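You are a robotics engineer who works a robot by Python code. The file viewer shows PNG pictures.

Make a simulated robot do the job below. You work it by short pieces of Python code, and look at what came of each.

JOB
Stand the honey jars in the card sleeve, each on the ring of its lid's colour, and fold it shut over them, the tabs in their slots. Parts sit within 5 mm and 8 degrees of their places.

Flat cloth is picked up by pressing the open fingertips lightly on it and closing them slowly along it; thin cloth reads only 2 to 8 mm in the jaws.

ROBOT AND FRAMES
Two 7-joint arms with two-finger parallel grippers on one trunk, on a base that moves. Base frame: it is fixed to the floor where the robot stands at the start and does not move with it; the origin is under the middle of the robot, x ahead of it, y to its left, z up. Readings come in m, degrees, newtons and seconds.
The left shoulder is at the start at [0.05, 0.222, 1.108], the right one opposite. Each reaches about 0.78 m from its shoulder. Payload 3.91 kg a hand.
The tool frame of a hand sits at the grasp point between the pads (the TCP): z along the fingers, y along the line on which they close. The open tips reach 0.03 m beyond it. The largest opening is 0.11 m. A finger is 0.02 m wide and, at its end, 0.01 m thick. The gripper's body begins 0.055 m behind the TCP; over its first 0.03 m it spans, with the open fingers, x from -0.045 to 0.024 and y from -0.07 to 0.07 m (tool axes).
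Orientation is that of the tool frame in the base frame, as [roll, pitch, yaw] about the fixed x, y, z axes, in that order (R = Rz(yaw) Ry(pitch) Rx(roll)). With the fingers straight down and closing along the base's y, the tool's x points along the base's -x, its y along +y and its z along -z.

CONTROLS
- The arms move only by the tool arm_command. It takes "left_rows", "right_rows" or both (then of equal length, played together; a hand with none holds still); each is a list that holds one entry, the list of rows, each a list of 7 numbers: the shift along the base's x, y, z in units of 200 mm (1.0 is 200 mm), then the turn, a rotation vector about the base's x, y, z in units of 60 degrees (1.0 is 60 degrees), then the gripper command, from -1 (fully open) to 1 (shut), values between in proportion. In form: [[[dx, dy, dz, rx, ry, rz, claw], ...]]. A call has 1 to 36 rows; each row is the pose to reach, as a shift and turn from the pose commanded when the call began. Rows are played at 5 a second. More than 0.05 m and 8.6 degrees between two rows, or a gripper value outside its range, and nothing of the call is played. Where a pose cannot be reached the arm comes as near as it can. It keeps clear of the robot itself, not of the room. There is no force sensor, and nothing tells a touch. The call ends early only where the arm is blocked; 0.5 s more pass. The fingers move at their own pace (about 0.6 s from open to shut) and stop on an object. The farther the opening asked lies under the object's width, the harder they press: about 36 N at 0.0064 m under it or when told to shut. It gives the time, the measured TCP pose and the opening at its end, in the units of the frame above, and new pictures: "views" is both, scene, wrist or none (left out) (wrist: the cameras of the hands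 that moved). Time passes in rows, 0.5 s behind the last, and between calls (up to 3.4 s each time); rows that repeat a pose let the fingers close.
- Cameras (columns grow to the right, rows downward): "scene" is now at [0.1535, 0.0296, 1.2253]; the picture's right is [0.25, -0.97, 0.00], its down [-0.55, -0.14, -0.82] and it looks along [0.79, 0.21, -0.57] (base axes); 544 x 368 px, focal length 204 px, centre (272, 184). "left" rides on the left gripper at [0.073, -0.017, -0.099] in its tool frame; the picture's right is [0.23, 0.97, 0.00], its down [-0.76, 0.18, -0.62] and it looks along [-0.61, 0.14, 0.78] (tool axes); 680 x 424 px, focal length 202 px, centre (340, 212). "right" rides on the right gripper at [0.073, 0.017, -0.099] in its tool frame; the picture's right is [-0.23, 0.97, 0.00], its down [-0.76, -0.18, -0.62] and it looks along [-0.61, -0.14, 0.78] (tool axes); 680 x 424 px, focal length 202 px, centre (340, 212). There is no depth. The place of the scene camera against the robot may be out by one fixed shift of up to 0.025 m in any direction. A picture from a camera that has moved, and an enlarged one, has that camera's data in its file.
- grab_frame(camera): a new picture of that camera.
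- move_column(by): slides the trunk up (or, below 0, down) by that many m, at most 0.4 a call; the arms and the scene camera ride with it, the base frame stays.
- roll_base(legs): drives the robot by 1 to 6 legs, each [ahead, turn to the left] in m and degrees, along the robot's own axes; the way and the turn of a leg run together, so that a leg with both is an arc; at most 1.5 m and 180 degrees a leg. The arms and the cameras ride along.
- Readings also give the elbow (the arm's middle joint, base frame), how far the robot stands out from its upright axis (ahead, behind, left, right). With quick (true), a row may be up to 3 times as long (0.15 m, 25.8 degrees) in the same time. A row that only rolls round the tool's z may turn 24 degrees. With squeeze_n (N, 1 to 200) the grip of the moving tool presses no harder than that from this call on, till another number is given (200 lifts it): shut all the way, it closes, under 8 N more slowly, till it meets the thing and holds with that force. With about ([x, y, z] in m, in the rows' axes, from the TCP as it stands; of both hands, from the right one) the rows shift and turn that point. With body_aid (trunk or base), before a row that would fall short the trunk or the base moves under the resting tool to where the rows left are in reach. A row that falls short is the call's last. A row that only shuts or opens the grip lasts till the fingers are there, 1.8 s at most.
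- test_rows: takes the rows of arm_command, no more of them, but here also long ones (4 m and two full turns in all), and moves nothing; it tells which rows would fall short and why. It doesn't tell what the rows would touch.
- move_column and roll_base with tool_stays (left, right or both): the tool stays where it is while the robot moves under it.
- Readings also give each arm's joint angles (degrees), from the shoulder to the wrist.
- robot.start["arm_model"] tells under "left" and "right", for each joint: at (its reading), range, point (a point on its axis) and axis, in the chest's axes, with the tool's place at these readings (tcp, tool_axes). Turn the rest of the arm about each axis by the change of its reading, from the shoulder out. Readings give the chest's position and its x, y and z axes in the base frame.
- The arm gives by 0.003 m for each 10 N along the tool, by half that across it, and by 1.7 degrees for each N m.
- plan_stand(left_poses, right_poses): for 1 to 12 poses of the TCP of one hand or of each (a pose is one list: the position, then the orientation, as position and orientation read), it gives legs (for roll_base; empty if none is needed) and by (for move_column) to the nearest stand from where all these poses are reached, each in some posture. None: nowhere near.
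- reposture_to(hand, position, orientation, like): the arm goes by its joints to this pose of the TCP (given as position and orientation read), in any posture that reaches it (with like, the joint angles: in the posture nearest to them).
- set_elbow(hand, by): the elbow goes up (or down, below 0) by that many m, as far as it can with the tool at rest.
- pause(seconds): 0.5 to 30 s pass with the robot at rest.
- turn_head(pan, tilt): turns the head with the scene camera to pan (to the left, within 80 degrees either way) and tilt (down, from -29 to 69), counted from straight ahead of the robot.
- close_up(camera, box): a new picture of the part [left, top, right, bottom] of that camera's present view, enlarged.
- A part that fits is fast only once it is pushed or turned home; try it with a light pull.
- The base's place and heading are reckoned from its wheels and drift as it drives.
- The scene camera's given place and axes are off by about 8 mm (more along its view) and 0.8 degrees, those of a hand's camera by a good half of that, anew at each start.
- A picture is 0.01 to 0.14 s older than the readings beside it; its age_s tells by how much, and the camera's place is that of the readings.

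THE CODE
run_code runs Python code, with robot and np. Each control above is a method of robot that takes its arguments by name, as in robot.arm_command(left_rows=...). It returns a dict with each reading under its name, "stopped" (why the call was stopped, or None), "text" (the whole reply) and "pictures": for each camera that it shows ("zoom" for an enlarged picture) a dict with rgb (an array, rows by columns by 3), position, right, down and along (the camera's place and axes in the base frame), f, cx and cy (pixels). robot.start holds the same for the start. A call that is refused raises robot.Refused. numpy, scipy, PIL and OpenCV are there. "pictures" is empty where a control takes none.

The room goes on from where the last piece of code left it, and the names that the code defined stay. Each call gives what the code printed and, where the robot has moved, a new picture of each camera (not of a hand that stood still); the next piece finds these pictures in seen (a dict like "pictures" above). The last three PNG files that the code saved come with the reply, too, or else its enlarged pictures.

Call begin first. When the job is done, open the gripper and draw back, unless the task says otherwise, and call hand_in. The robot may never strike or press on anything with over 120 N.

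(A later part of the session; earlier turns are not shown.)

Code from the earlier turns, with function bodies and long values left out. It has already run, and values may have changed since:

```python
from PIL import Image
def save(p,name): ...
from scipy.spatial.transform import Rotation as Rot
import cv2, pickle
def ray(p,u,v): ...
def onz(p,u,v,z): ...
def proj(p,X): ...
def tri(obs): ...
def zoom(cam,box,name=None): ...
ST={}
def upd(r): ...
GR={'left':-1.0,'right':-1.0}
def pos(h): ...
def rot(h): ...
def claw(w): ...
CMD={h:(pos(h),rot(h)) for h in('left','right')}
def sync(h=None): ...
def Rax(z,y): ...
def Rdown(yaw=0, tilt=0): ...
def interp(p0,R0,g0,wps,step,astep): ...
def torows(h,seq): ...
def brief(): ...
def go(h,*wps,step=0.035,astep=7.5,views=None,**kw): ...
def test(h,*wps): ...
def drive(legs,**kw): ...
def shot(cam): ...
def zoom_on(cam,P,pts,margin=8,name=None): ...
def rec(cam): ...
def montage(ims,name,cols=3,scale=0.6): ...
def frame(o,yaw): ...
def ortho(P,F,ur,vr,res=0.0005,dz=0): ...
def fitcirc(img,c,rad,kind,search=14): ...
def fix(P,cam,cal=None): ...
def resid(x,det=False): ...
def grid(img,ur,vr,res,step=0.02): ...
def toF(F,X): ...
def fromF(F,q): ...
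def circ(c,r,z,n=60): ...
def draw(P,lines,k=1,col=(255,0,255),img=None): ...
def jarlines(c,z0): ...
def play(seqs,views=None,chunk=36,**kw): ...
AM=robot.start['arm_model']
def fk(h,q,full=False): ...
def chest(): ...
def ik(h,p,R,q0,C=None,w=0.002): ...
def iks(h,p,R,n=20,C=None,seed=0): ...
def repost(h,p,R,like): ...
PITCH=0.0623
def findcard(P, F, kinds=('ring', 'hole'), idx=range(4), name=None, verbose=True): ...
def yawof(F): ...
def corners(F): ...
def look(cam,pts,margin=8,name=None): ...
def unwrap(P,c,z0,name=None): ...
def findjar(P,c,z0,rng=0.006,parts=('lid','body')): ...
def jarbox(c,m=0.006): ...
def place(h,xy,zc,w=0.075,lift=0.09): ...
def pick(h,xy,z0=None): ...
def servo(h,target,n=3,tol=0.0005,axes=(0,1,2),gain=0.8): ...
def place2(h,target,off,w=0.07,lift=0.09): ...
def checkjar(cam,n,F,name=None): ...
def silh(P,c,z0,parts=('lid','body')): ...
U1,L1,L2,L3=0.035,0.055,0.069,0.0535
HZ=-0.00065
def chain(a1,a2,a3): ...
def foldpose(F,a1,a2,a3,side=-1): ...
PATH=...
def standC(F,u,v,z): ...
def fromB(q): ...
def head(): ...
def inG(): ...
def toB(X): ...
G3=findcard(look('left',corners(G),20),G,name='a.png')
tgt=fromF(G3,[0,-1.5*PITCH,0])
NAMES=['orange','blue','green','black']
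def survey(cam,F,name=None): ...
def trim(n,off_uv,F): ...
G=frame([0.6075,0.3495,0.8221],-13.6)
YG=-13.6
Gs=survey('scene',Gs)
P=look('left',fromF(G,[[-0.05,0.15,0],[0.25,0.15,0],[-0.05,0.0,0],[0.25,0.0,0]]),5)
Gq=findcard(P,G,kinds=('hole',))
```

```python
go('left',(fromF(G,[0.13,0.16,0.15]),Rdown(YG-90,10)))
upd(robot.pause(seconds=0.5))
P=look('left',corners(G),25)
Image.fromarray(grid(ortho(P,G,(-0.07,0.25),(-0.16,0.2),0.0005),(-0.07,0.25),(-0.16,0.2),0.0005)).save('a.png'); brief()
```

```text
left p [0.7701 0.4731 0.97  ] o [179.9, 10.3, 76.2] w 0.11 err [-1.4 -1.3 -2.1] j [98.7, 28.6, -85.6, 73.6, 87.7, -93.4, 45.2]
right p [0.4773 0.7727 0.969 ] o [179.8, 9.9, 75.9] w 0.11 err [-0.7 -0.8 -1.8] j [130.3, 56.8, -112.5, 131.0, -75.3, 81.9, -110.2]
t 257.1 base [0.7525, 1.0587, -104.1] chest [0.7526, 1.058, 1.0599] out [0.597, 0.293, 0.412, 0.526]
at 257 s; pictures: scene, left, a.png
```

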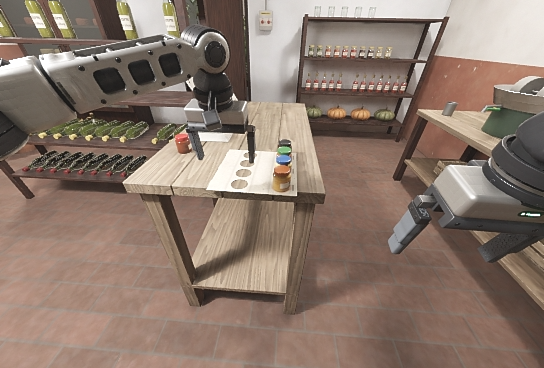

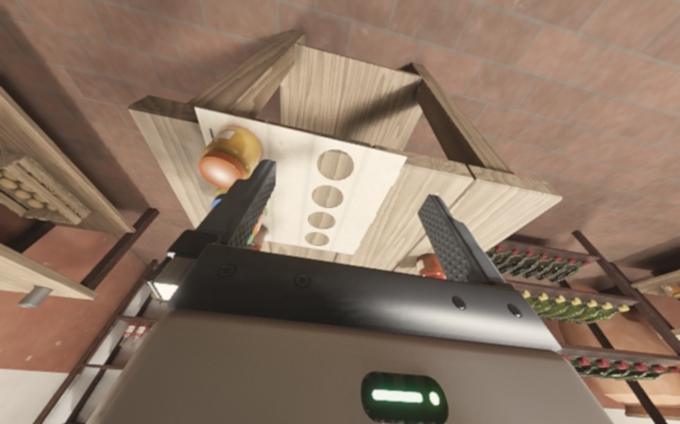

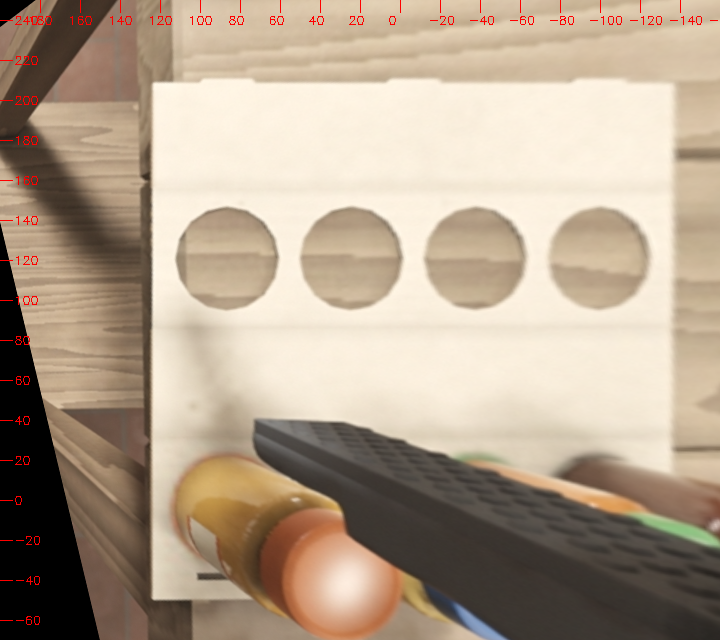

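```python
G1=findcard(P,frame(fromF(G,[-0.004,-0.0065,0]),YG),kinds=('hole',))
Gl=[G1]
for q,t in(([0.16,0.13,0.11],10),([0.10,0.15,0.19],0)):
    go('left',(fromF(G1,q),Rdown(YG-90,t))); upd(robot.pause(seconds=0.5))
    Gl.append(findcard(look('left',corners(G1),15),G1,kinds=('hole',)))
G=frame(np.mean([g[0] for g in Gl],0),np.mean([yawof(g) for g in Gl]));YG=yawof(G);print(G[0],YG,inG())
VG=0.1175+0.0012+0.03
h='left';rng=np.random.default_rng(1);rg=np.array(AM[h]['range'])
sols=iks('left',*foldpose(G,0,0,0),n=16)
for q,m in sols:
    qs=[];ms=[];ok=True
    for a in PATH:
        q,e,an,m=ik(h,*foldpose(G,*a),q); qs.append(q);ms.append(m)
        if e>2 or an>1: ok=False;break
    print(ok,round(min(ms)));
    if ok: print(np.round(qs))
```

```text
card [0.6024 0.344  0.8221] -13.56 n 4 scale 0.9954 res 0.48
card [0.6015 0.342  0.8221] -13.66 n 4 scale 1.0067 res 0.65
card [0.6027 0.3449 0.8221] -13.72 n 4 scale 0.997 res 0.33
[0.6022 0.3436 0.8221] -13.644907145562426 (array([-0.0226,  0.7303]), np.float64(-90.45509285443757))
[ 19.  32. -37.  98. 132.  36.  -6.] margin 32 elbow [1.0761 0.8235 0.8195]
[  7.   2.  -4.  98. -15. -16. 108.] margin 25 elbow [0.952  0.8978 0.766 ]
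[ 57.  47. -93.  98. 139.  61.  26.] margin 25 elbow [1.1072 0.7278 0.9392]
[  65.   46. -104.   98.  -38.  -64. -149.] margin 23 elbow [1.1007 0.7135 0.9615]
[   8.  -12.    9.   98. -155.   17. -127.] margin 9 elbow [0.8829 0.9127 0.7727]
False 0
True 25
[[  7.   2.  -4.  98. -15. -16. 108.]
 [ 15.  15. -18. 107. -25. -34.  98.]
 [ 28.  21. -34. 110. -27. -52.  82.]
 [ 40.  19. -47. 108. -29. -63.  63.]
 [ 46.  13. -55. 102. -31. -69.  49.]
 [ 48.   9. -61.  96. -35. -70.  30.]
 [ 48.   6. -66.  89. -39. -70.  11.]
 [ 46.   4. -68.  84. -42. -69.  -3.]
 [ 45.   4. -69.  83. -44. -67. -31.]
 [ 44.   6. -68.  83. -45. -66. -60.]
 [ 44.   8. -69.  85. -45. -66. -91.]
 [ 44.   9. -70.  84. -45. -66. -93.]]
False 0
False 0
False 0
at 260 s; pictures: scene, left, 431_zoom.png, 435_zoom.png
```

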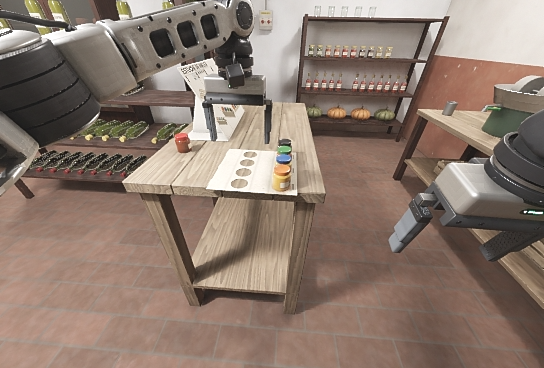

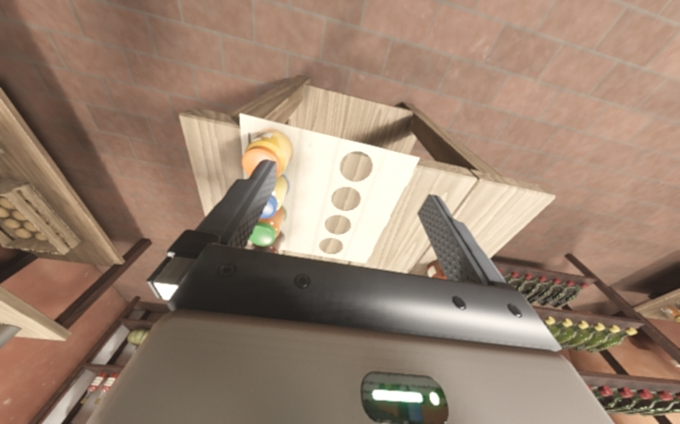

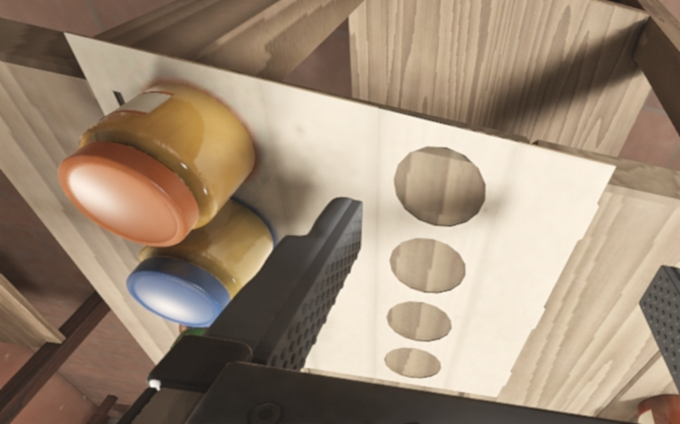

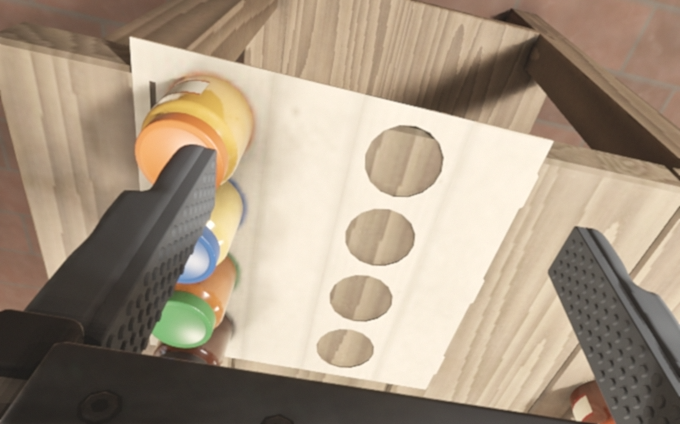

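```python
go('left',(fromB([0.38,0.24,1.0]),Rdown(head(),20)))
p0,R0=foldpose(G,0,0,0)
pp=p0+0.12*G[2]+[0,0,0.10]
q=ik('left',pp,R0,[7,2,-4,98,-15,-16,108]);print(q)
try:
    r=repost('left',pp,R0,q[0]); CMD['left']=(pp,R0); brief()
except robot.Refused as e: print('refused',e)
```

```text
(array([ -7.2708,  10.0472,  -7.6017, 135.1538, -15.0654, -38.979 ,
       110.8526]), np.float64(0.01891801436971697), np.float64(0.002481329136837549), np.float64(8.846165789446758))
left p [0.8448 0.5608 0.9222] o [-90.0, -0.2, 166.5] w 0.11 err [-1.5 -0.1  0.7] j [50.2, 62.4, -82.0, 135.2, 145.8, 74.1, 6.8]
right p [0.4773 0.7727 0.9691] o [179.8, 9.9, 75.9] w 0.11 err [-0.7 -0.8 -1.7] j [130.3, 56.8, -112.5, 131.0, -75.3, 81.9, -110.2]
t 266.4 base [0.7525, 1.0587, -104.1] chest [0.7539, 1.0581, 1.0615] out [0.49, 0.293, 0.537, 0.526]
at 266 s; pictures: scene, left
```

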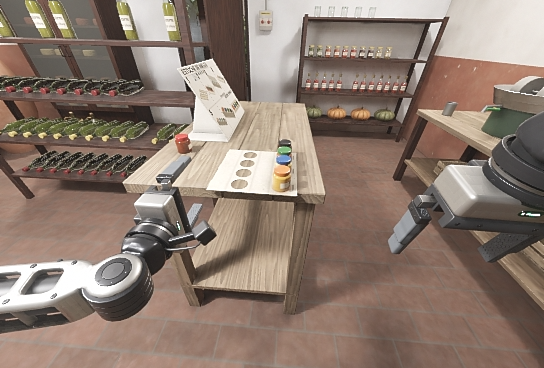

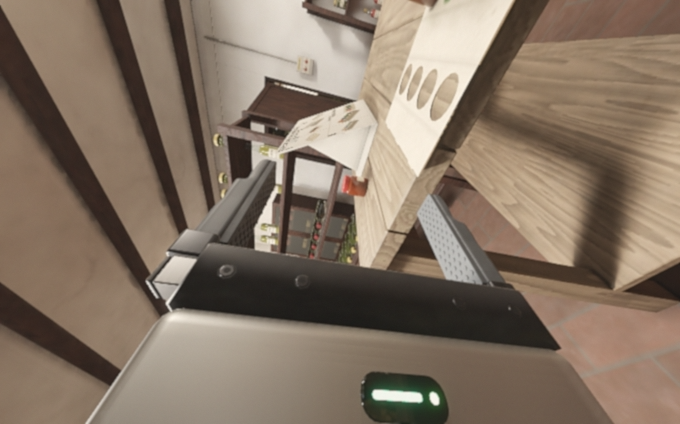

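```python
pm,Rm=foldpose(G,70,15,0); pm=pm+0.09*G[2]
q=ik('left',pm,Rm,[40,19,-47,108,-29,-63,63]);print(q)
go('left',(pm,Rm))
print(ST['left_joint angles'])
try:
    r=repost('left',pm,Rm,q[0]); CMD['left']=(pm,Rm); brief()
except robot.Refused as e: print('refused',e)
```

```text
(array([ 23.5432,  15.3278, -43.0335, 126.4407, -36.5795, -68.8478,
        52.7491]), np.float64(0.009802726828308437), np.float64(0.0016251804921569974), np.float64(17.559280723847607))
[71.1, 34.5, -91.0, 126.6, 160.5, 92.9, -84.9]
left p [0.7188 0.5603 0.9698] o [-91.1, 84.9, 165.1] w 0.11 err [-0.1 -0.6  1. ] j [70.4, 34.7, -90.2, 126.6, -19.6, -92.3, 94.6]
right p [0.4773 0.7727 0.9691] o [179.8, 9.9, 75.9] w 0.11 err [-0.7 -0.8 -1.7] j [130.5, 56.7, -112.4, 130.9, -75.1, 82.0, -110.2]
t 274.3 base [0.7525, 1.0587, -104.1] chest [0.7527, 1.0582, 1.0594] out [0.521, 0.293, 0.432, 0.526]
at 274 s; pictures: scene, left
```

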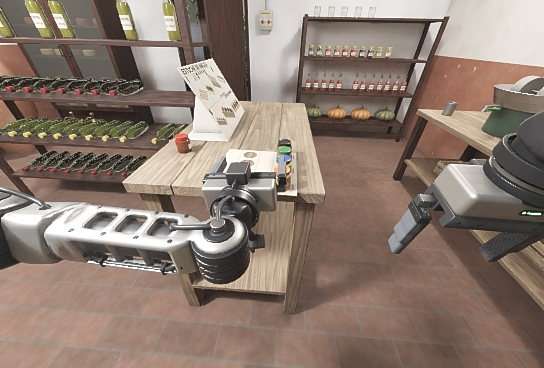

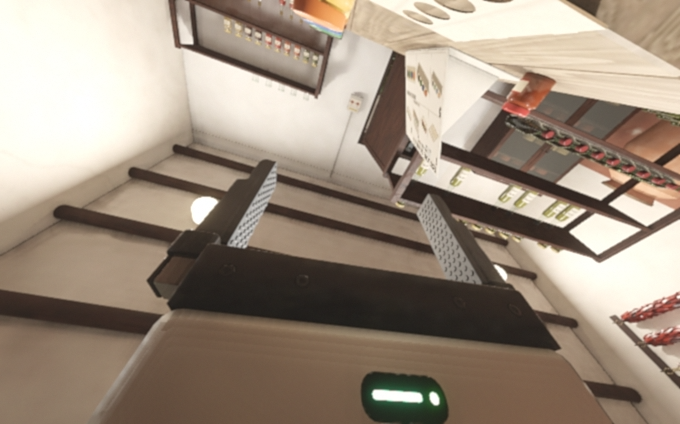

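```python
print(ST['left_elbow'])
r=upd(robot.set_elbow(hand='left',by=-0.16)); print(r['text'][-400:]); brief(); print(ST['left_elbow'])
def off(pr,dv): return (pr[0]+dv*G[2],pr[1])
wps=[off(foldpose(G,45,15,0),0.07),off(foldpose(G,20,12,0),0.06),off(foldpose(G,0,0,0),0.05)]
test('left',*wps)
```

```text
[1.0486, 0.6822, 0.9713]
th: 0.11
right_joint angles: [130.4, 56.8, -112.5, 131.0, -75.3, 81.9, -110.2]
right_elbow: [0.2604, 0.9871, 1.1716]
trunk travel left (down, up): [-0.303, 0.18]
robot x, y, heading: [0.7525, 1.0587, -104.1]
stands out: [0.521, 0.293, 0.376, 0.526]
chest position: [0.7545, 1.0582, 1.0615]
chest axes: [[-0.246, -0.9693, 0.0001], [0.9693, -0.246, 0.0], [0.0, 0.0001, 1.0]]
head pan, tilt: [5.1, 35.1]
left p [0.7188 0.5603 0.9696] o [-92.9, 85.2, 163.4] w 0.11 err [-0.1 -0.6  0.8] j [28.4, 19.8, -47.7, 126.5, -34.8, -72.8, 58.0]
right p [0.4772 0.7727 0.9693] o [179.8, 9.9, 75.9] w 0.11 err [-0.8 -0.8 -1.5] j [130.4, 56.8, -112.5, 131.0, -75.3, 81.9, -110.2]
t 275.9 base [0.7525, 1.0587, -104.1] chest [0.7545, 1.0582, 1.0615] out [0.521, 0.293, 0.376, 0.526]
[1.0076, 0.7899, 0.8185]
every row is in reach
at 276 s; pictures: scene
```

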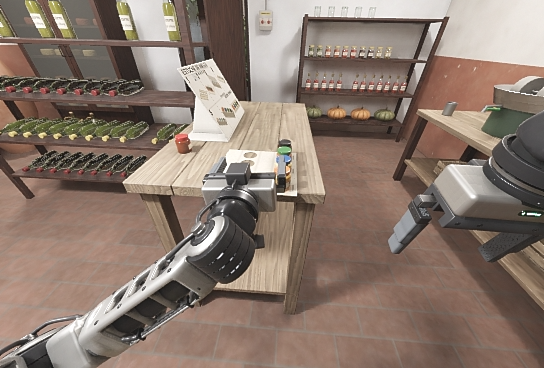

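```python
def angpath(a,b,n): return [tuple(np.array(a)+(np.array(b)-np.array(a))*s) for s in np.linspace(0,1,n+1)[1:]]
def perr(h='left'):
    dp=toF(G,pos(h))-toF(G,CMD[h][0]); dr=np.degrees((rot(h)*CMD[h][1].inv()).as_rotvec())
    return 'dp',np.round(dp*1000,1),'dr',np.round([dr@G[1],dr@G[2],dr[2]],1),'j',ST[h+'_joint angles'],'w',ST[h+'_gripper_width']
go('left',*[(p_,R_,claw(0.03)) for p_,R_ in wps],step=0.02); print(*perr())
for a in PATH[1:]:
    go('left',off(foldpose(G,*a),0.05),step=0.01,astep=5); print(a,*perr())
for a in PATH[-2::-1]:
    go('left',off(foldpose(G,*a),0.05),step=0.02,astep=7)
print(*perr())
```

```text
dp [ 0.5 -0.5 -0.7] dr [-0.1  0.4 -0.3] j [-1.8, 8.9, -8.8, 108.3, -30.6, -19.0, 128.1] w 0.0361
(20, 12, 0) dp [-0.3  0.2 -0. ] dr [-0.   0.1  0.2] j [7.8, 21.9, -21.6, 117.9, -30.8, -40.1, 107.2] w 0.0299
(45, 15, 0) dp [-0.5  0.  -1.3] dr [-0.1  0.1  0.3] j [21.5, 24.4, -35.1, 121.3, -30.3, -57.1, 83.0] w 0.0299
(70, 15, 0) dp [-0.8  0.  -1.1] dr [-0.2 -0.   0.1] j [33.6, 20.0, -47.9, 118.4, -32.5, -68.9, 61.8] w 0.0299
(90, 15, 0) dp [ 0.1 -0.4 -0.4] dr [-0.1  0.1  0. ] j [41.1, 14.4, -57.2, 112.4, -34.8, -75.5, 46.6] w 0.0299
(90, 40, 0) dp [-0.8 -1.5  0.1] dr [ 0.1 -0.1 -0. ] j [46.7, 11.5, -66.6, 105.9, -35.9, -79.5, 29.6] w 0.0299
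(90, 65, 0) dp [ 0.6 -0.1 -0.6] dr [-0.  -0.   0.1] j [50.4, 9.4, -75.9, 99.0, -36.7, -81.8, 14.3] w 0.0299
(90, 84, 0) dp [ 0.3 -0.8 -0.1] dr [0.1 0.3 0.1] j [51.7, 8.6, -81.8, 94.5, -37.0, -82.6, 2.3] w 0.0299
(90, 84, 30) dp [ 0.4 -0.9  0.1] dr [-0.1 -0.1  0.1] j [57.0, 9.3, -90.0, 93.1, -33.3, -85.5, -20.7] w 0.0299
(90, 84, 60) dp [-0.1 -0.  -0.2] dr [ 0.1 -0.   0.1] j [63.0, 10.3, -98.2, 93.5, -28.0, -88.3, -43.6] w 0.0299
(90, 84, 92) dp [-0.1 -0.5 -0.7] dr [ 0.1 -0.2 -0.3] j [70.1, 11.2, -107.1, 95.2, -22.1, -90.9, -68.2] w 0.0299
(90, 90, 90) dp [-0.  -0.9  0. ] dr [-0.1 -0.  -0.2] j [70.1, 10.9, -108.7, 94.4, -22.3, -91.1, -70.4] w 0.0299
dp [1.  0.7 1.2] dr [-0.1  0.  -0.2] j [-1.7, 9.9, -9.5, 108.4, -32.1, -19.5, 130.2] w 0.0299
at 309 s; pictures: scene, left
```

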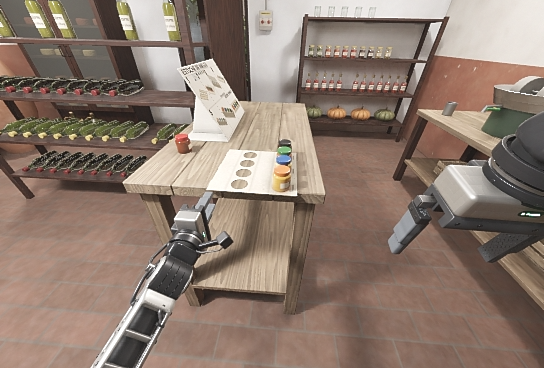

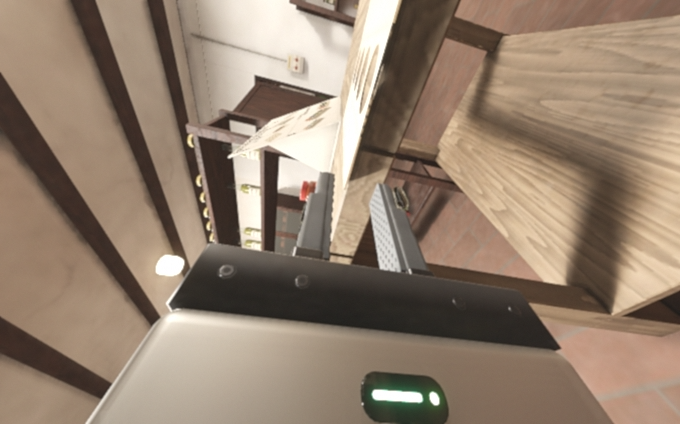

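```python
def obs_pose(T,az,el,dist):
    # tool aims at T; az = heading of the aim in the card frame (0 = +u), el = degrees below level
    R=Rdown(YG+az,90-el); return T-dist*R.apply([0,0,1]),R
po,Ro=obs_pose(fromF(G,[-0.02,0.06,0.05]),-20,32,0.23)
print(toF(G,po)); o=iks('right',po,Ro,n=10); print(ST['right_joint angles'])
test('right',(fromF(G,[-0.28,0.3,0.2]),Rdown(YG-60,30)),(po,Ro))
```

```text
[-0.2033  0.1267  0.1719]
[ 91.  44. -84.  66. -45.  60. 120.] margin 52 elbow [0.2828 0.8905 1.0647]
[ 70.  35. -41.  66. 102. -77. -50.] margin 38 elbow [0.3096 0.8717 0.987 ]
[ 115.  -13.  131.   66.  -74.  -95. -115.] margin 10 elbow [0.5084 0.7887 1.172 ]
[-63. 144.  44.  66.   4.  52.  95.] margin 3 elbow [0.3085 0.8852 1.1598]
[ 121.   32. -147.   66. -164.  -53.  -92.] margin 0 elbow [0.324  0.8791 1.1791]
[130.3, 56.8, -112.5, 131.0, -75.3, 81.9, -110.2]
right hand would fall short: row 3, 4, 5 (row 3: joint 7 at its end (1 is at the shoulder); short by 0.03 m and 7.0 degrees; another posture of the arm reaches the last pose; with body_aid the robot looks for a place from which the rows are in reach)
at 309 s; pictures: scene
```

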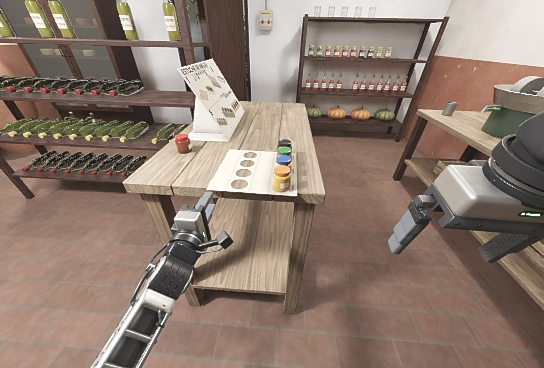

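```python
def obs_pose2(T,az,el,dist):
    R=Rdown(YG+az,90-el)*Rot.from_euler('z',180,degrees=True); return T-dist*R.apply([0,0,1]),R
po,Ro=obs_pose2(fromF(G,[-0.02,0.06,0.04]),-25,15,0.21)
pw=po+0.17*G[2]-0.04*G[1]+[0,0,0.06]
print(toF(G,po),toF(G,pw)); q=ik('right',pw,Ro,[91,44,-84,66,-45,60,-60]);print(q); print(ik('right',po,Ro,q[0]))
r=repost('right',pw,Ro,q[0]); CMD['right']=(pw,Ro); brief()
test('right',(po,Ro))
```

```text
[-0.2038  0.1457  0.0944] [-0.2438  0.3157  0.1544]
(array([ 19.0234,  81.6227, -21.2488, 118.2807, -35.5084,  38.1776,
       -66.52  ]), np.float64(0.01148029702353958), np.float64(0.000806854926476416), np.float64(25.71932812929387))
(array([ 55.0627,  46.2632, -50.8594,  76.2894, -51.0506,  49.1266,
       -68.5936]), np.float64(0.002440533160167109), np.float64(0.0006824742036783999), np.float64(65.87338754427438))
left p [0.8309 0.4932 0.8225] o [-90.0, 0.2, 166.2] w 0.0299 err [1.1 0.3 1. ] j [-1.7, 10.1, -9.7, 108.1, -32.8, -19.4, 130.9]
right p [0.4387 0.7075 0.977 ] o [-179.1, -74.8, -39.4] w 0.11 err [-1.  -0.5  0.5] j [20.3, 82.2, -23.2, 117.9, -33.9, 38.2, -68.0]
t 313.1 base [0.7525, 1.0587, -104.1] chest [0.7529, 1.0584, 1.0635] out [0.559, 0.293, 0.325, 0.581]
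every row is in reach
at 313 s; pictures: scene, right
```

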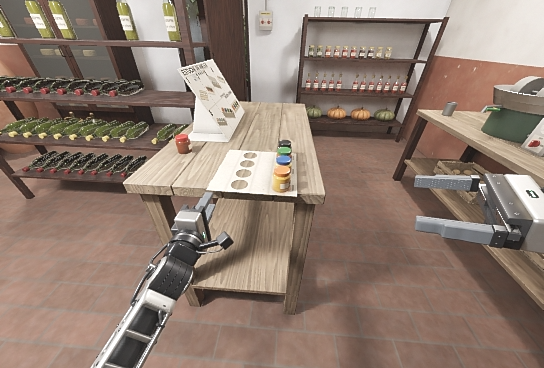

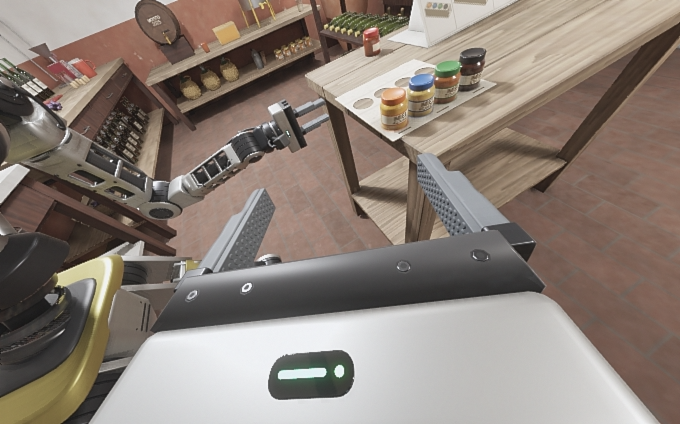

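```python
po=fromF(G,[-0.21,0.15,0.055]); Ro=Rdown(YG-22,92)*Rot.from_euler('z',180,degrees=True)
go('right',(po,Ro),step=0.025)
go('left',off(foldpose(G,0,0,0),0.02),step=0.01,views='both'); print(*perr())
def model(F,a1,a2,a3):
    h1,h2,h3,d=chain(a1,a2,a3); e=h3+L3*d; n=np.array([-0.0455,HZ]); L=[]
    for v in(0.131,-0.131): L.append(fromF(F,[[q[0],v,q[1]] for q in(n,h1,h2,h3,e)]))
    for q in(n,h1,h2,h3,e): L.append(fromF(F,[[q[0],0.131,q[1]],[q[0],-0.131,q[1]]]))
    return L
def fingers(h):
    w=ST[h+'_gripper_width']/2; R=rot(h);p=pos(h)
    return [p+R.apply([[-0.01,s*w,0.0],[-0.01,s*w,0.03],[0.01,s*w,0.03],[0.01,s*w,0.0]]) for s in(-1,1)]
def view(cam,pts,lines=None,name=None,margin=10):
    P=look(cam,pts,margin); im=P['rgb'] if lines is None else draw(P,lines)
    if name: Image.fromarray(im).save(name)
    return P,im
box=fromF(G,[[0.15,0.16,0.03],[0.23,0.16,0.03],[0.15,0.10,-0.03],[0.23,0.10,-0.03],[0.19,0.17,-0.03]])
L=model(G,0,0,0)+fingers('left')
ims=[view(c,box,L)[1] for c in('left','right','scene')]
montage(ims,'a.png',2,1)
```

```text
dp [-0.1  0.3  0.9] dr [-0.1 -0.1 -0.3] j [4.2, 9.3, -10.0, 102.0, -31.7, -18.8, 130.2] w 0.0299
at 316 s; pictures: scene, right, left, a.png
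```

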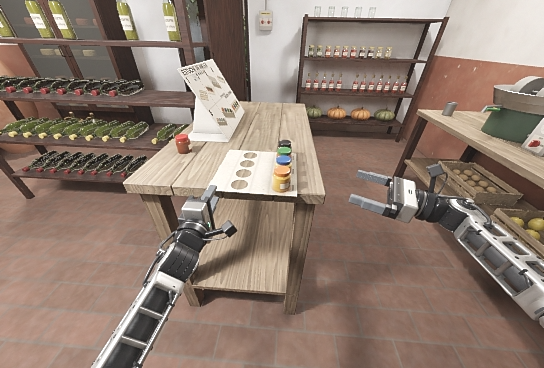

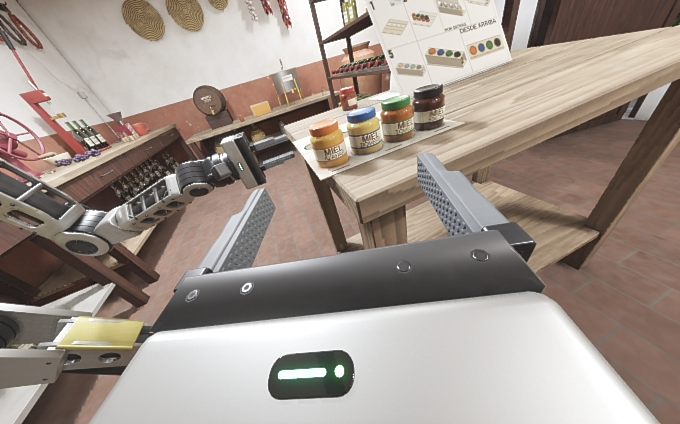

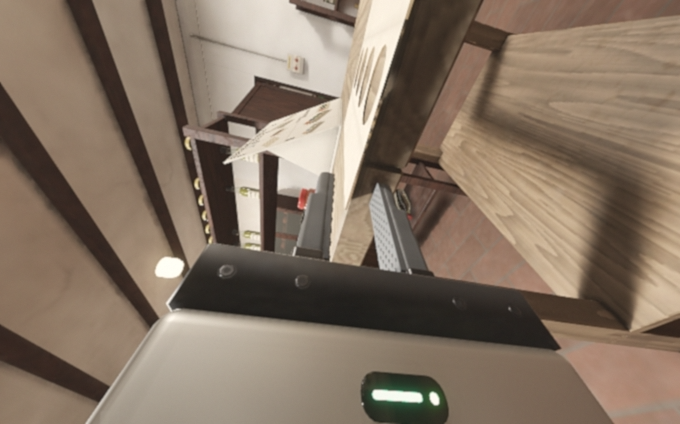

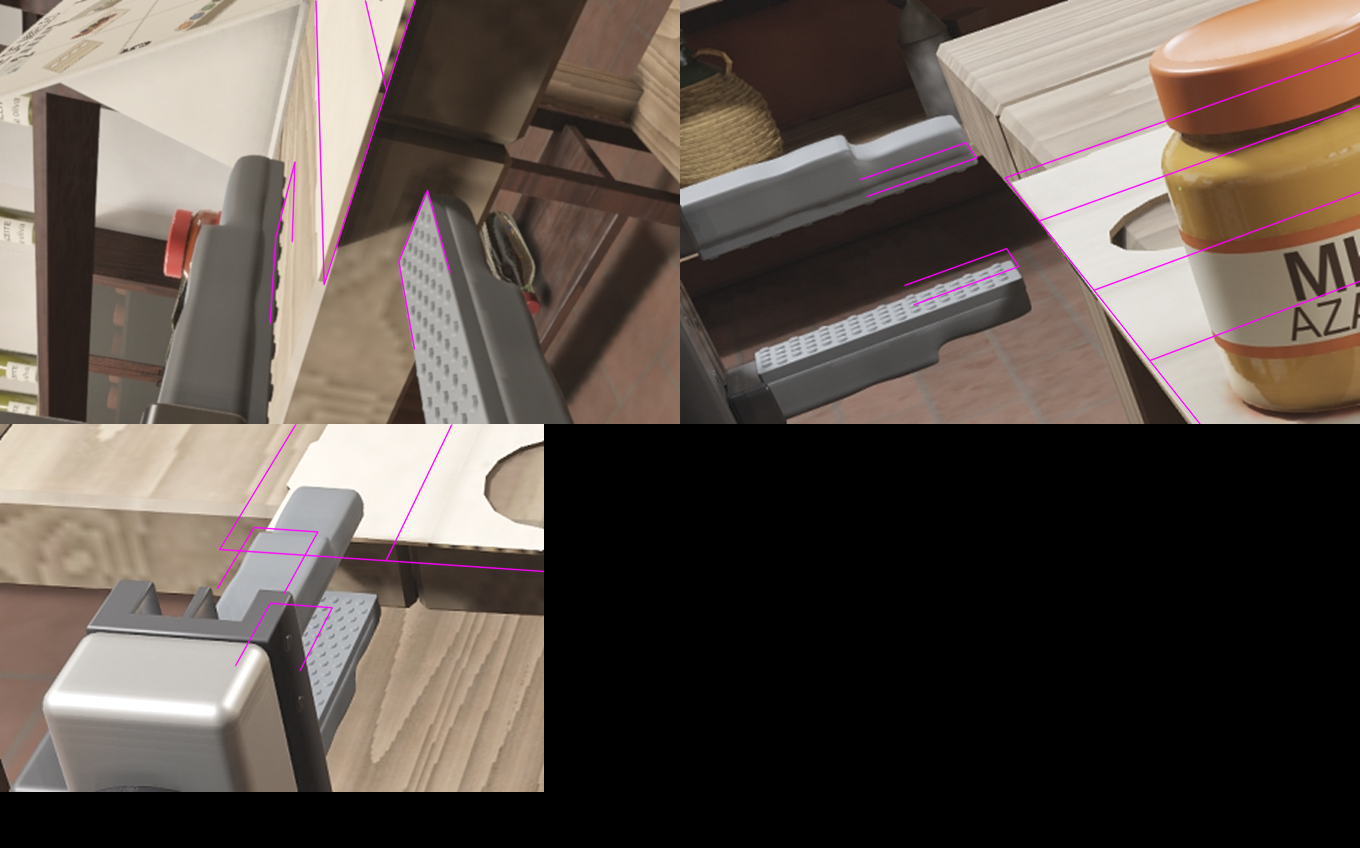

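```python
p0,R0=foldpose(G,0,0,0)
go('left',(p0+0.004*G[2],R0,claw(0.014)),step=0.005); print(*perr())
go('left',(p0,R0),(None,None),step=0.002); print(*perr())
go('left',(None,None,1.0),squeeze_n=200); go('left',(None,None),(None,None),views='both'); print(*perr())
L=model(G,0,0,0)
ims=[view(c,box,l)[1] for c,l in(('left',L),('right',L),('scene',None))]
montage(ims,'a.png',2,1)
```

```text
dp [-0.5 -0.2  0.4] dr [-0.1 -0.1 -0.3] j [7.1, 9.1, -10.2, 98.7, -31.2, -18.4, 130.1] w 0.014
dp [ 0.  -1.5 -0.5] dr [-0.  -0.1 -0.3] j [7.9, 9.1, -10.2, 97.8, -31.0, -18.2, 130.0] w 0.014
dp [ 0.1 -1.7 -0.6] dr [-0.  -0.2 -0.3] j [7.9, 9.1, -10.2, 97.8, -31.0, -18.2, 130.0] w 0.0006
at 319 s; pictures: scene, left, a.png
```

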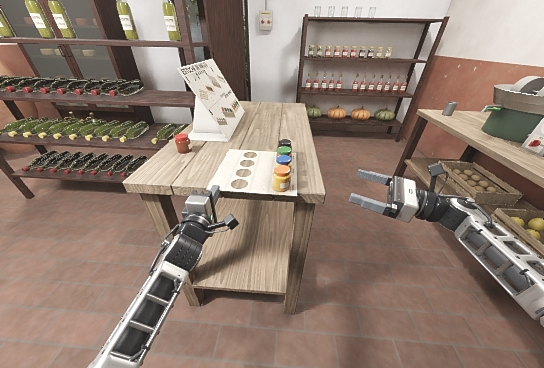

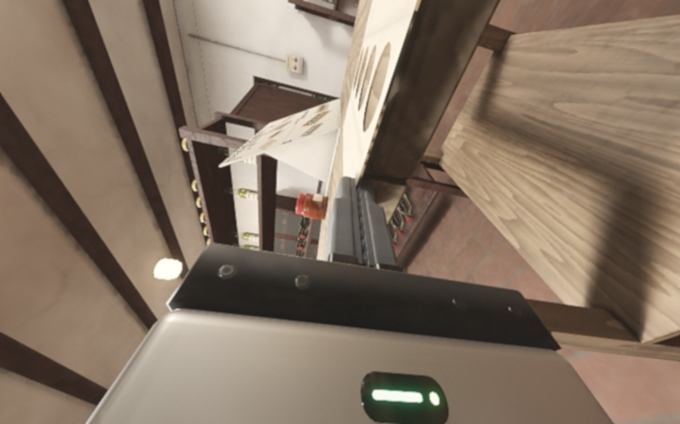

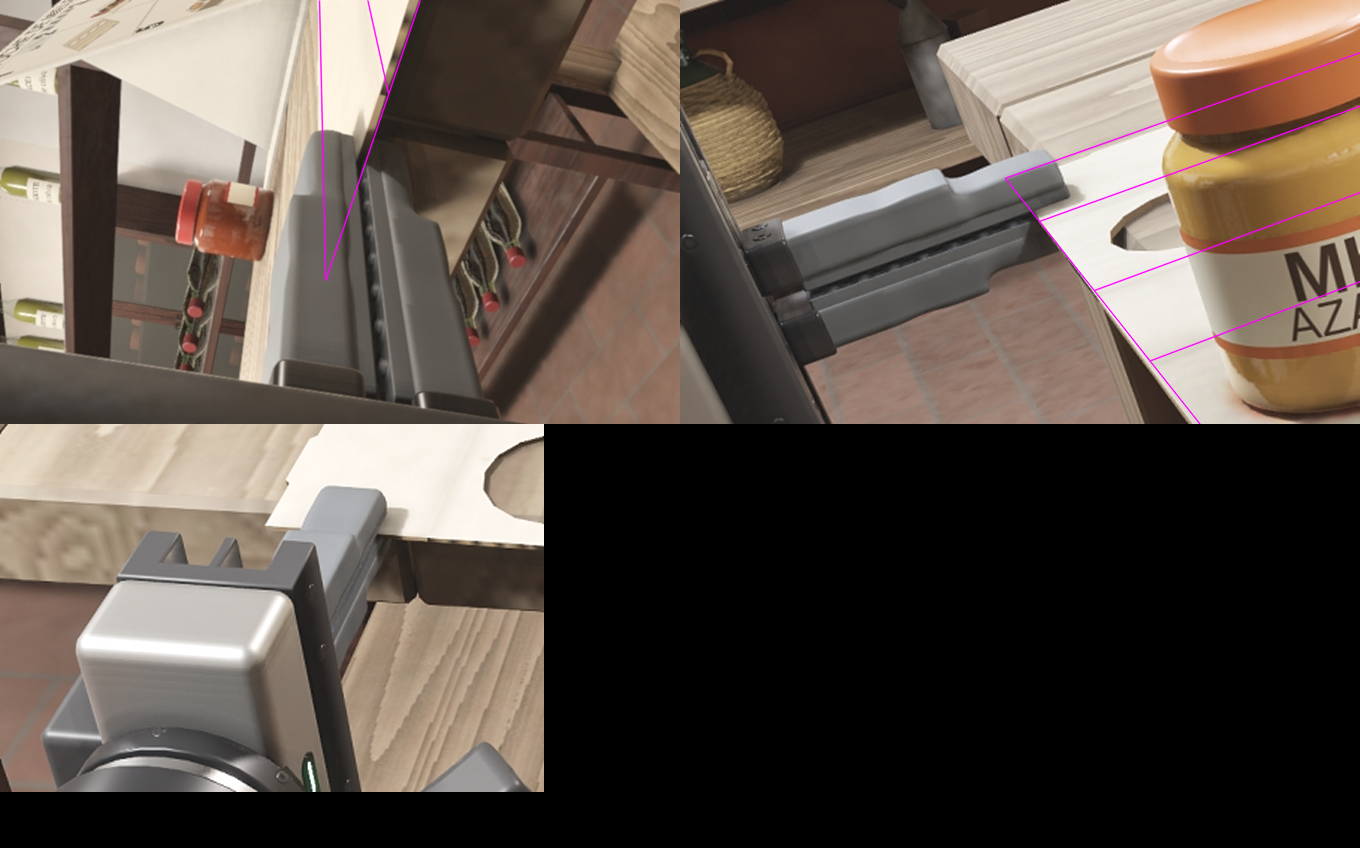

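```python
VG-=0.001
Ps=look('scene',corners(G),10)
Gs=findcard(Ps,frame(G[0]-0.012*G[1]-0.008*G[2],YG),kinds=('hole',)); SSH=G[0]-Gs[0]; print(SSH)
_fix=fix
def fix(P,cam,cal=None):
    Q=_fix(P,cam,cal)
    if cam=='scene' and cal is None: Q['position']=Q['position']+SSH
    return Q
ANG=(0,0,0)
def fold(*angs,deg=3.0,dv=0.0,views=None):
    global ANG
    seq=[]
    for a in angs:
        n=max(1,int(np.ceil(max(np.abs(np.cumsum(np.array(a)-ANG)).max(),np.abs(np.array(a)-ANG).max())/deg)))
        seq+=[(*foldpose(G,*b),GR['left']) for b in angpath(ANG,a,n)]; ANG=tuple(a)
    seq.append(seq[-1])
    r=play({'left':seq},views=views); print(ANG,*perr()); return r
def show(name='a.png',lines=True):
    h1,h2,h3,d=chain(*ANG); e=h3+L3*d
    pts=fromF(G,[[q[0],v,q[1]] for q in(np.array([-0.05,0]),h1,h2,h3,e,np.array([0,0.06])) for v in(0.15,-0.131)])
    L=model(G,*ANG) if lines else None
    ims=[view(c,pts,L)[1] for c in('right','scene','left')]
    montage(ims,name,2,1)
fold((3,16,0),(15,25,0),deg=2.0,views='both'); show()
```

```text
card [0.5885 0.3368 0.8221] -13.64 n 4 scale 1.0043 res 0.43
[0.0137 0.0069 0.    ]
(15, 25, 0) dp [0.7 0.2 0.5] dr [-0.1  0.1 -0. ] j [19.4, 23.4, -27.6, 107.5, -30.4, -40.7, 105.1] w 0.0006
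at 324 s; pictures: scene, left, a.png
```

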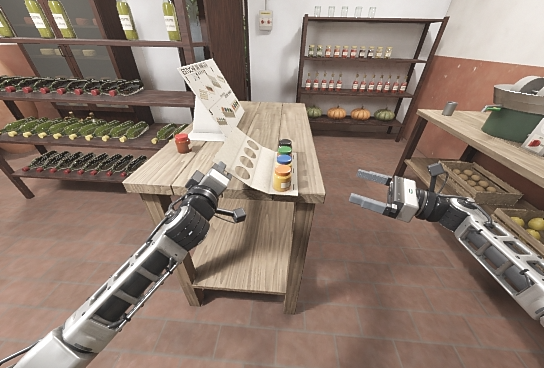

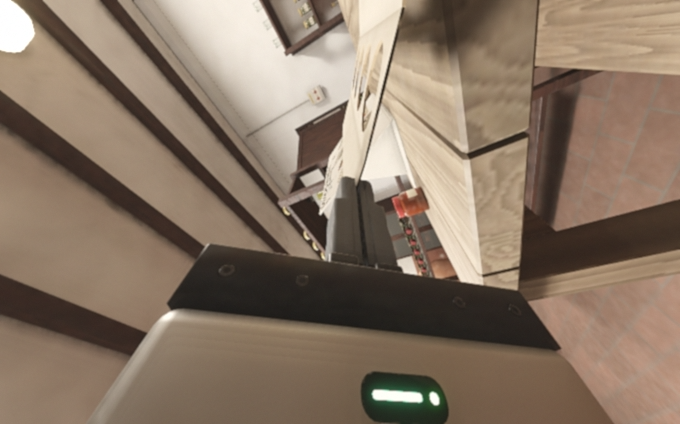

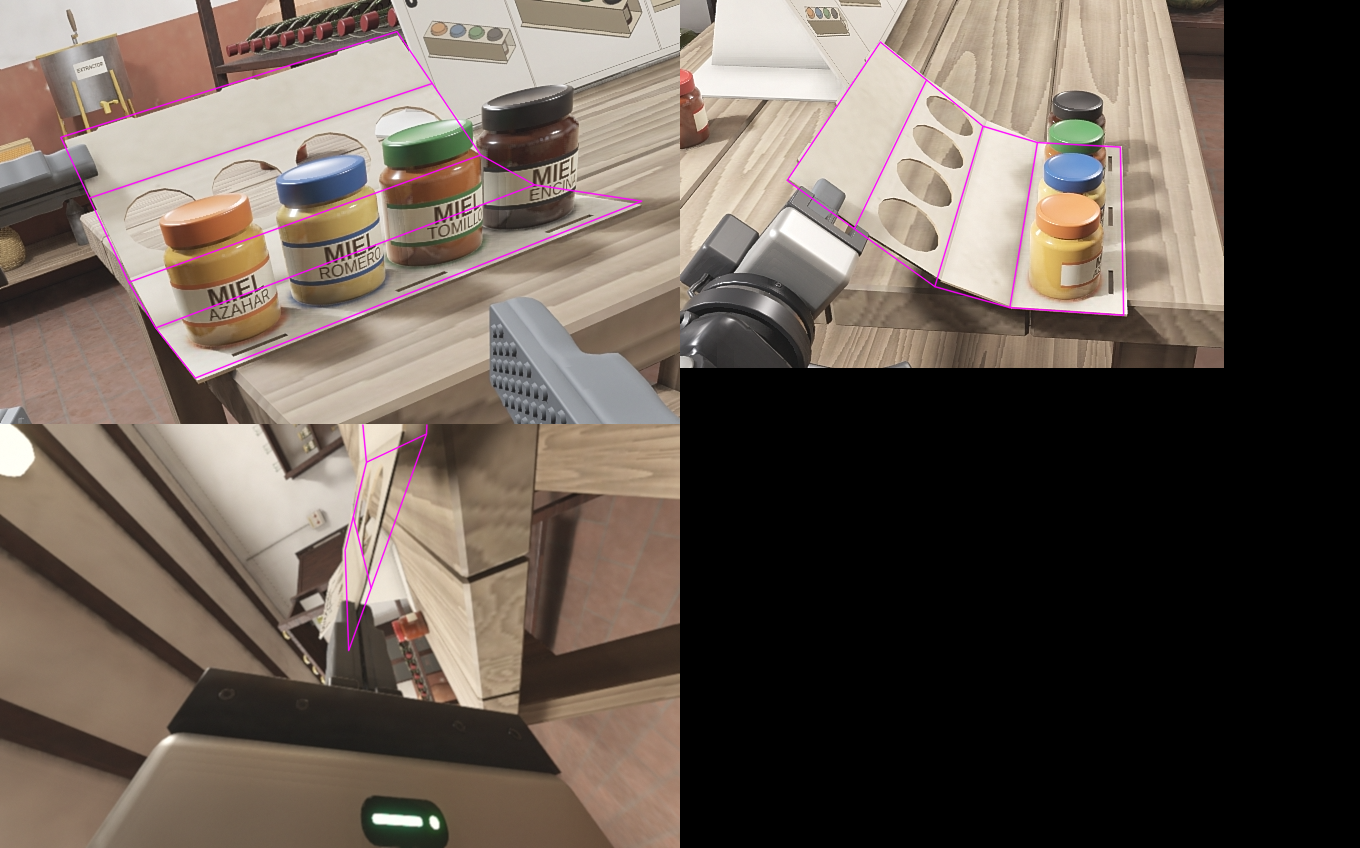

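```python
fold((50,30,0),deg=2.5); show('b.png')
fold((88,30,0),deg=2.5,views='both'); show()
```

```text
(50, 30, 0) dp [0.2 0.3 1.7] dr [-0.1  0.2  0. ] j [37.8, 23.2, -46.3, 109.0, -28.3, -60.8, 71.1] w 0.0006
(88, 30, 0) dp [0.2 0.7 0.1] dr [-0.1  0.   0.1] j [51.1, 13.1, -63.3, 99.0, -30.9, -72.2, 42.7] w 0.0006
at 331 s; pictures: scene, left, b.png, a.png
```

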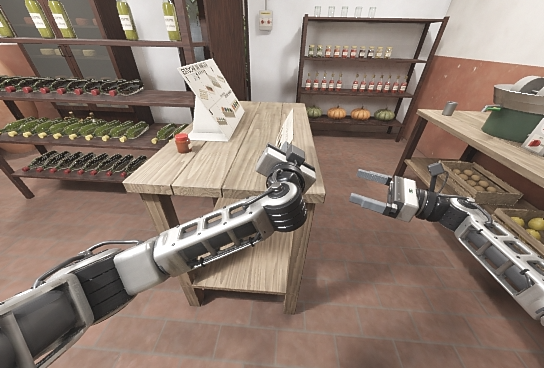

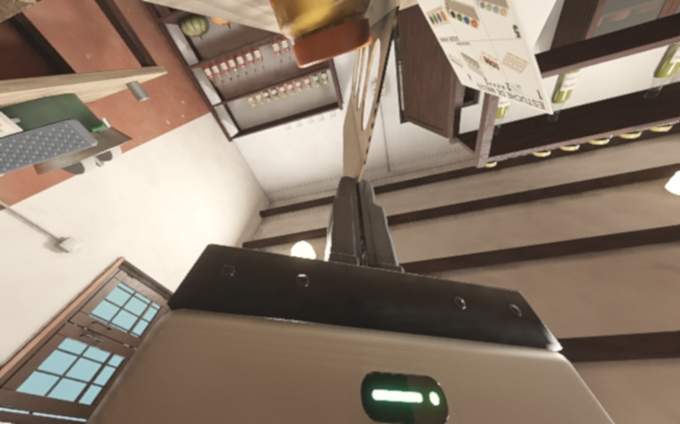

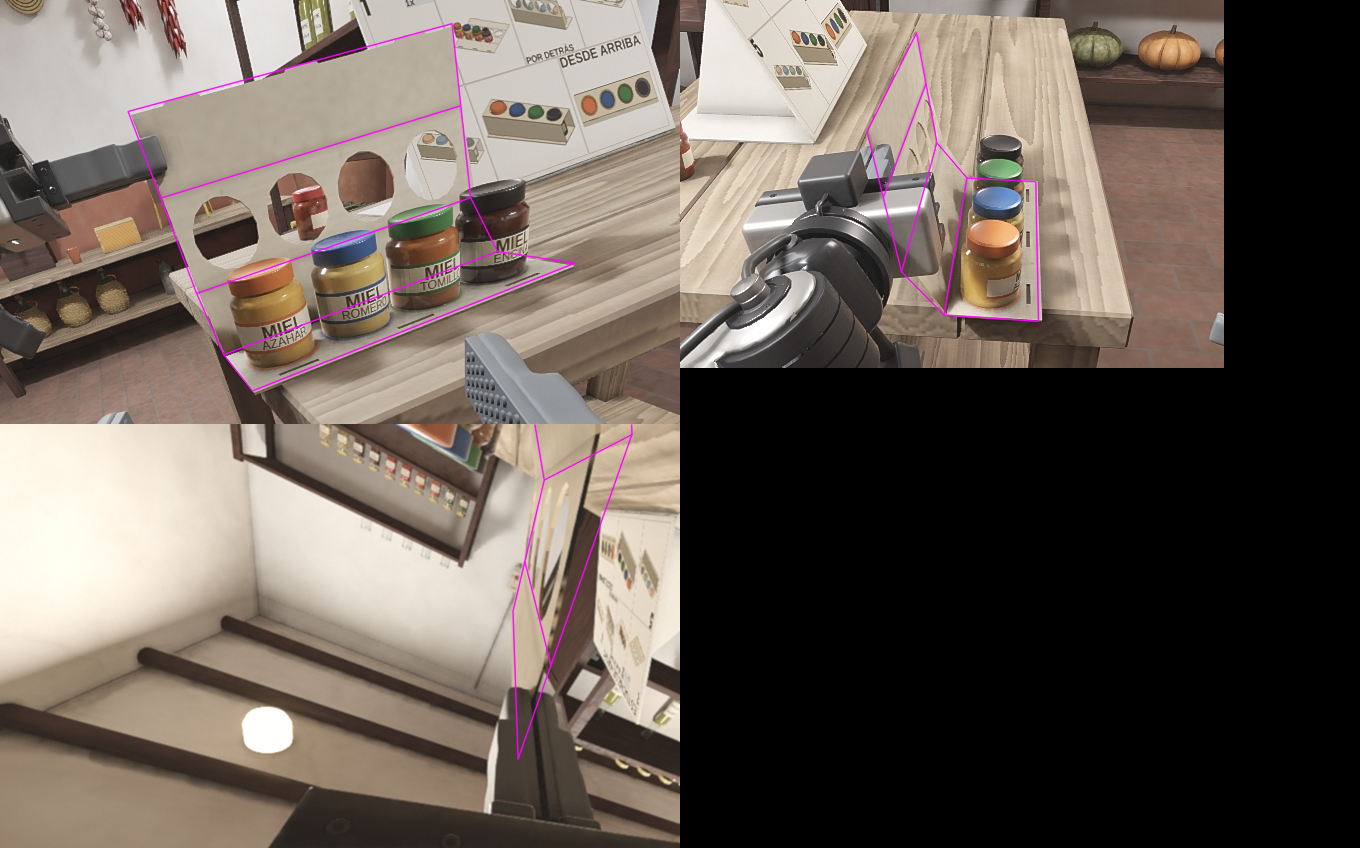

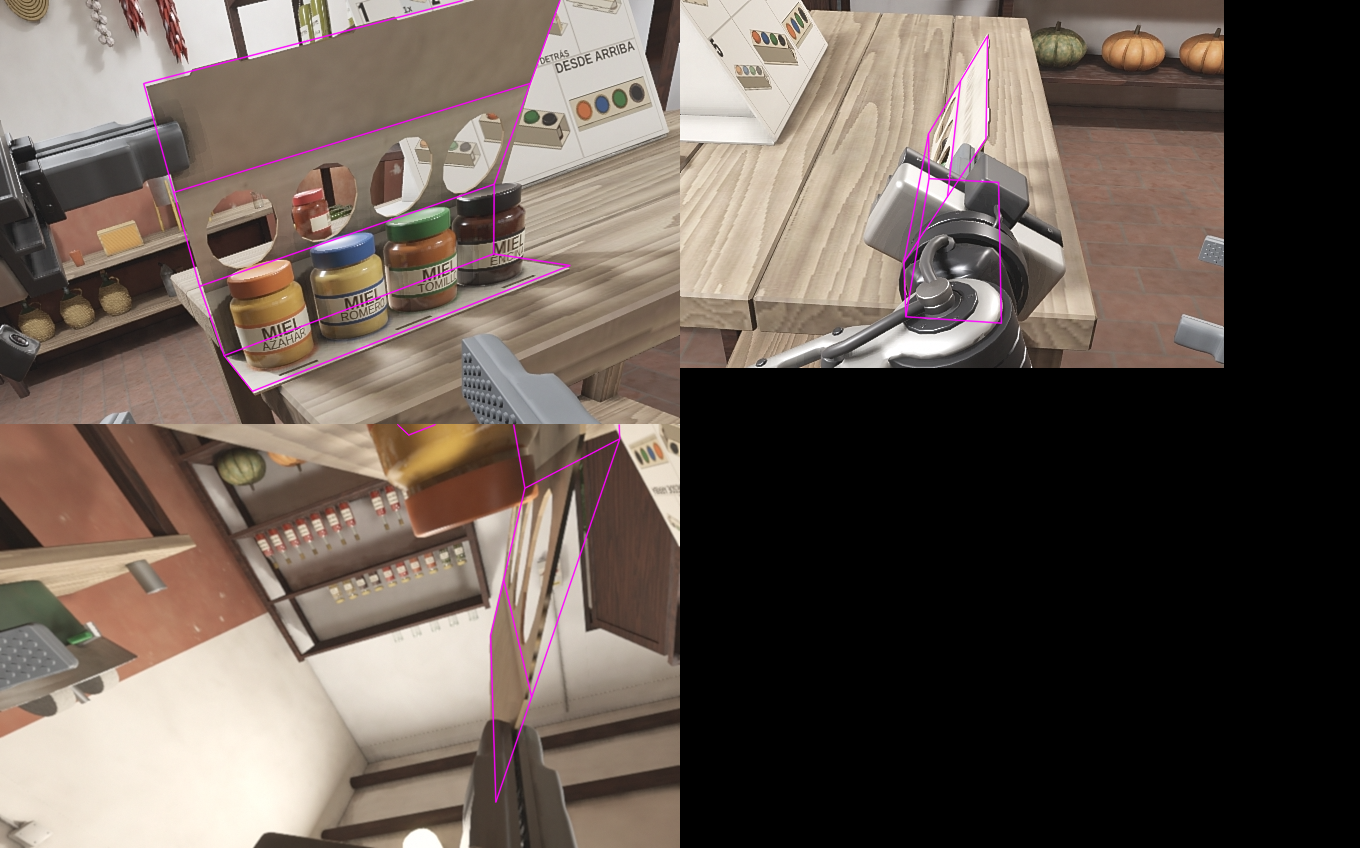

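```python
def endview(cam,ur=(-0.08,0.09),zr=(-0.02,0.17),v=0.131,res=0.00025,lines=True,F=None):
    F=G if F is None else F
    P=look(cam,fromF(F,[[u,v,z] for u in ur for z in zr]),2)
    us=np.arange(ur[1],ur[0],-res); zs=np.arange(zr[1],zr[0],-res)
    X=F[0]+us[None,:,None]*F[1]+v*F[2]+zs[:,None,None]*np.array([0,0,1.])
    uv=proj(P,X).astype(np.float32)-0.5
    im=cv2.remap(P['rgb'],uv[...,0],uv[...,1],cv2.INTER_LINEAR)
    im=grid(im,zr,ur,res,0.01 if res<0.0002 else 0.02)
    if lines:
        h1,h2,h3,d=chain(*ANG)
        for q in(np.array([-0.0455,HZ]),h1,h2,h3,h3+L3*d):
            cv2.circle(im,(int((ur[1]-q[0])/res),int((zr[1]-q[1])/res)),4,(255,0,255),1,cv2.LINE_AA)
    return im
montage([endview('left',ur=(-0.04,0.07),zr=(0.02,0.15),res=0.00018),endview('right',ur=(-0.06,0.07),zr=(-0.02,0.17))],'a.png',2,1)
h1,h2,h3,d=chain(*ANG);print(h1,h2,h3)
view('right',fromF(G,[[0.04,-0.14,0.0],[0.04,-0.06,0.12],[-0.04,-0.14,0.12],[-0.05,-0.06,0]]),model(G,*ANG),'b.png');
```

```text
[ 0.035  -0.0006] [0.0369 0.0543] [0.0045 0.1152]
at 331 s; pictures: a.png, b.png
```

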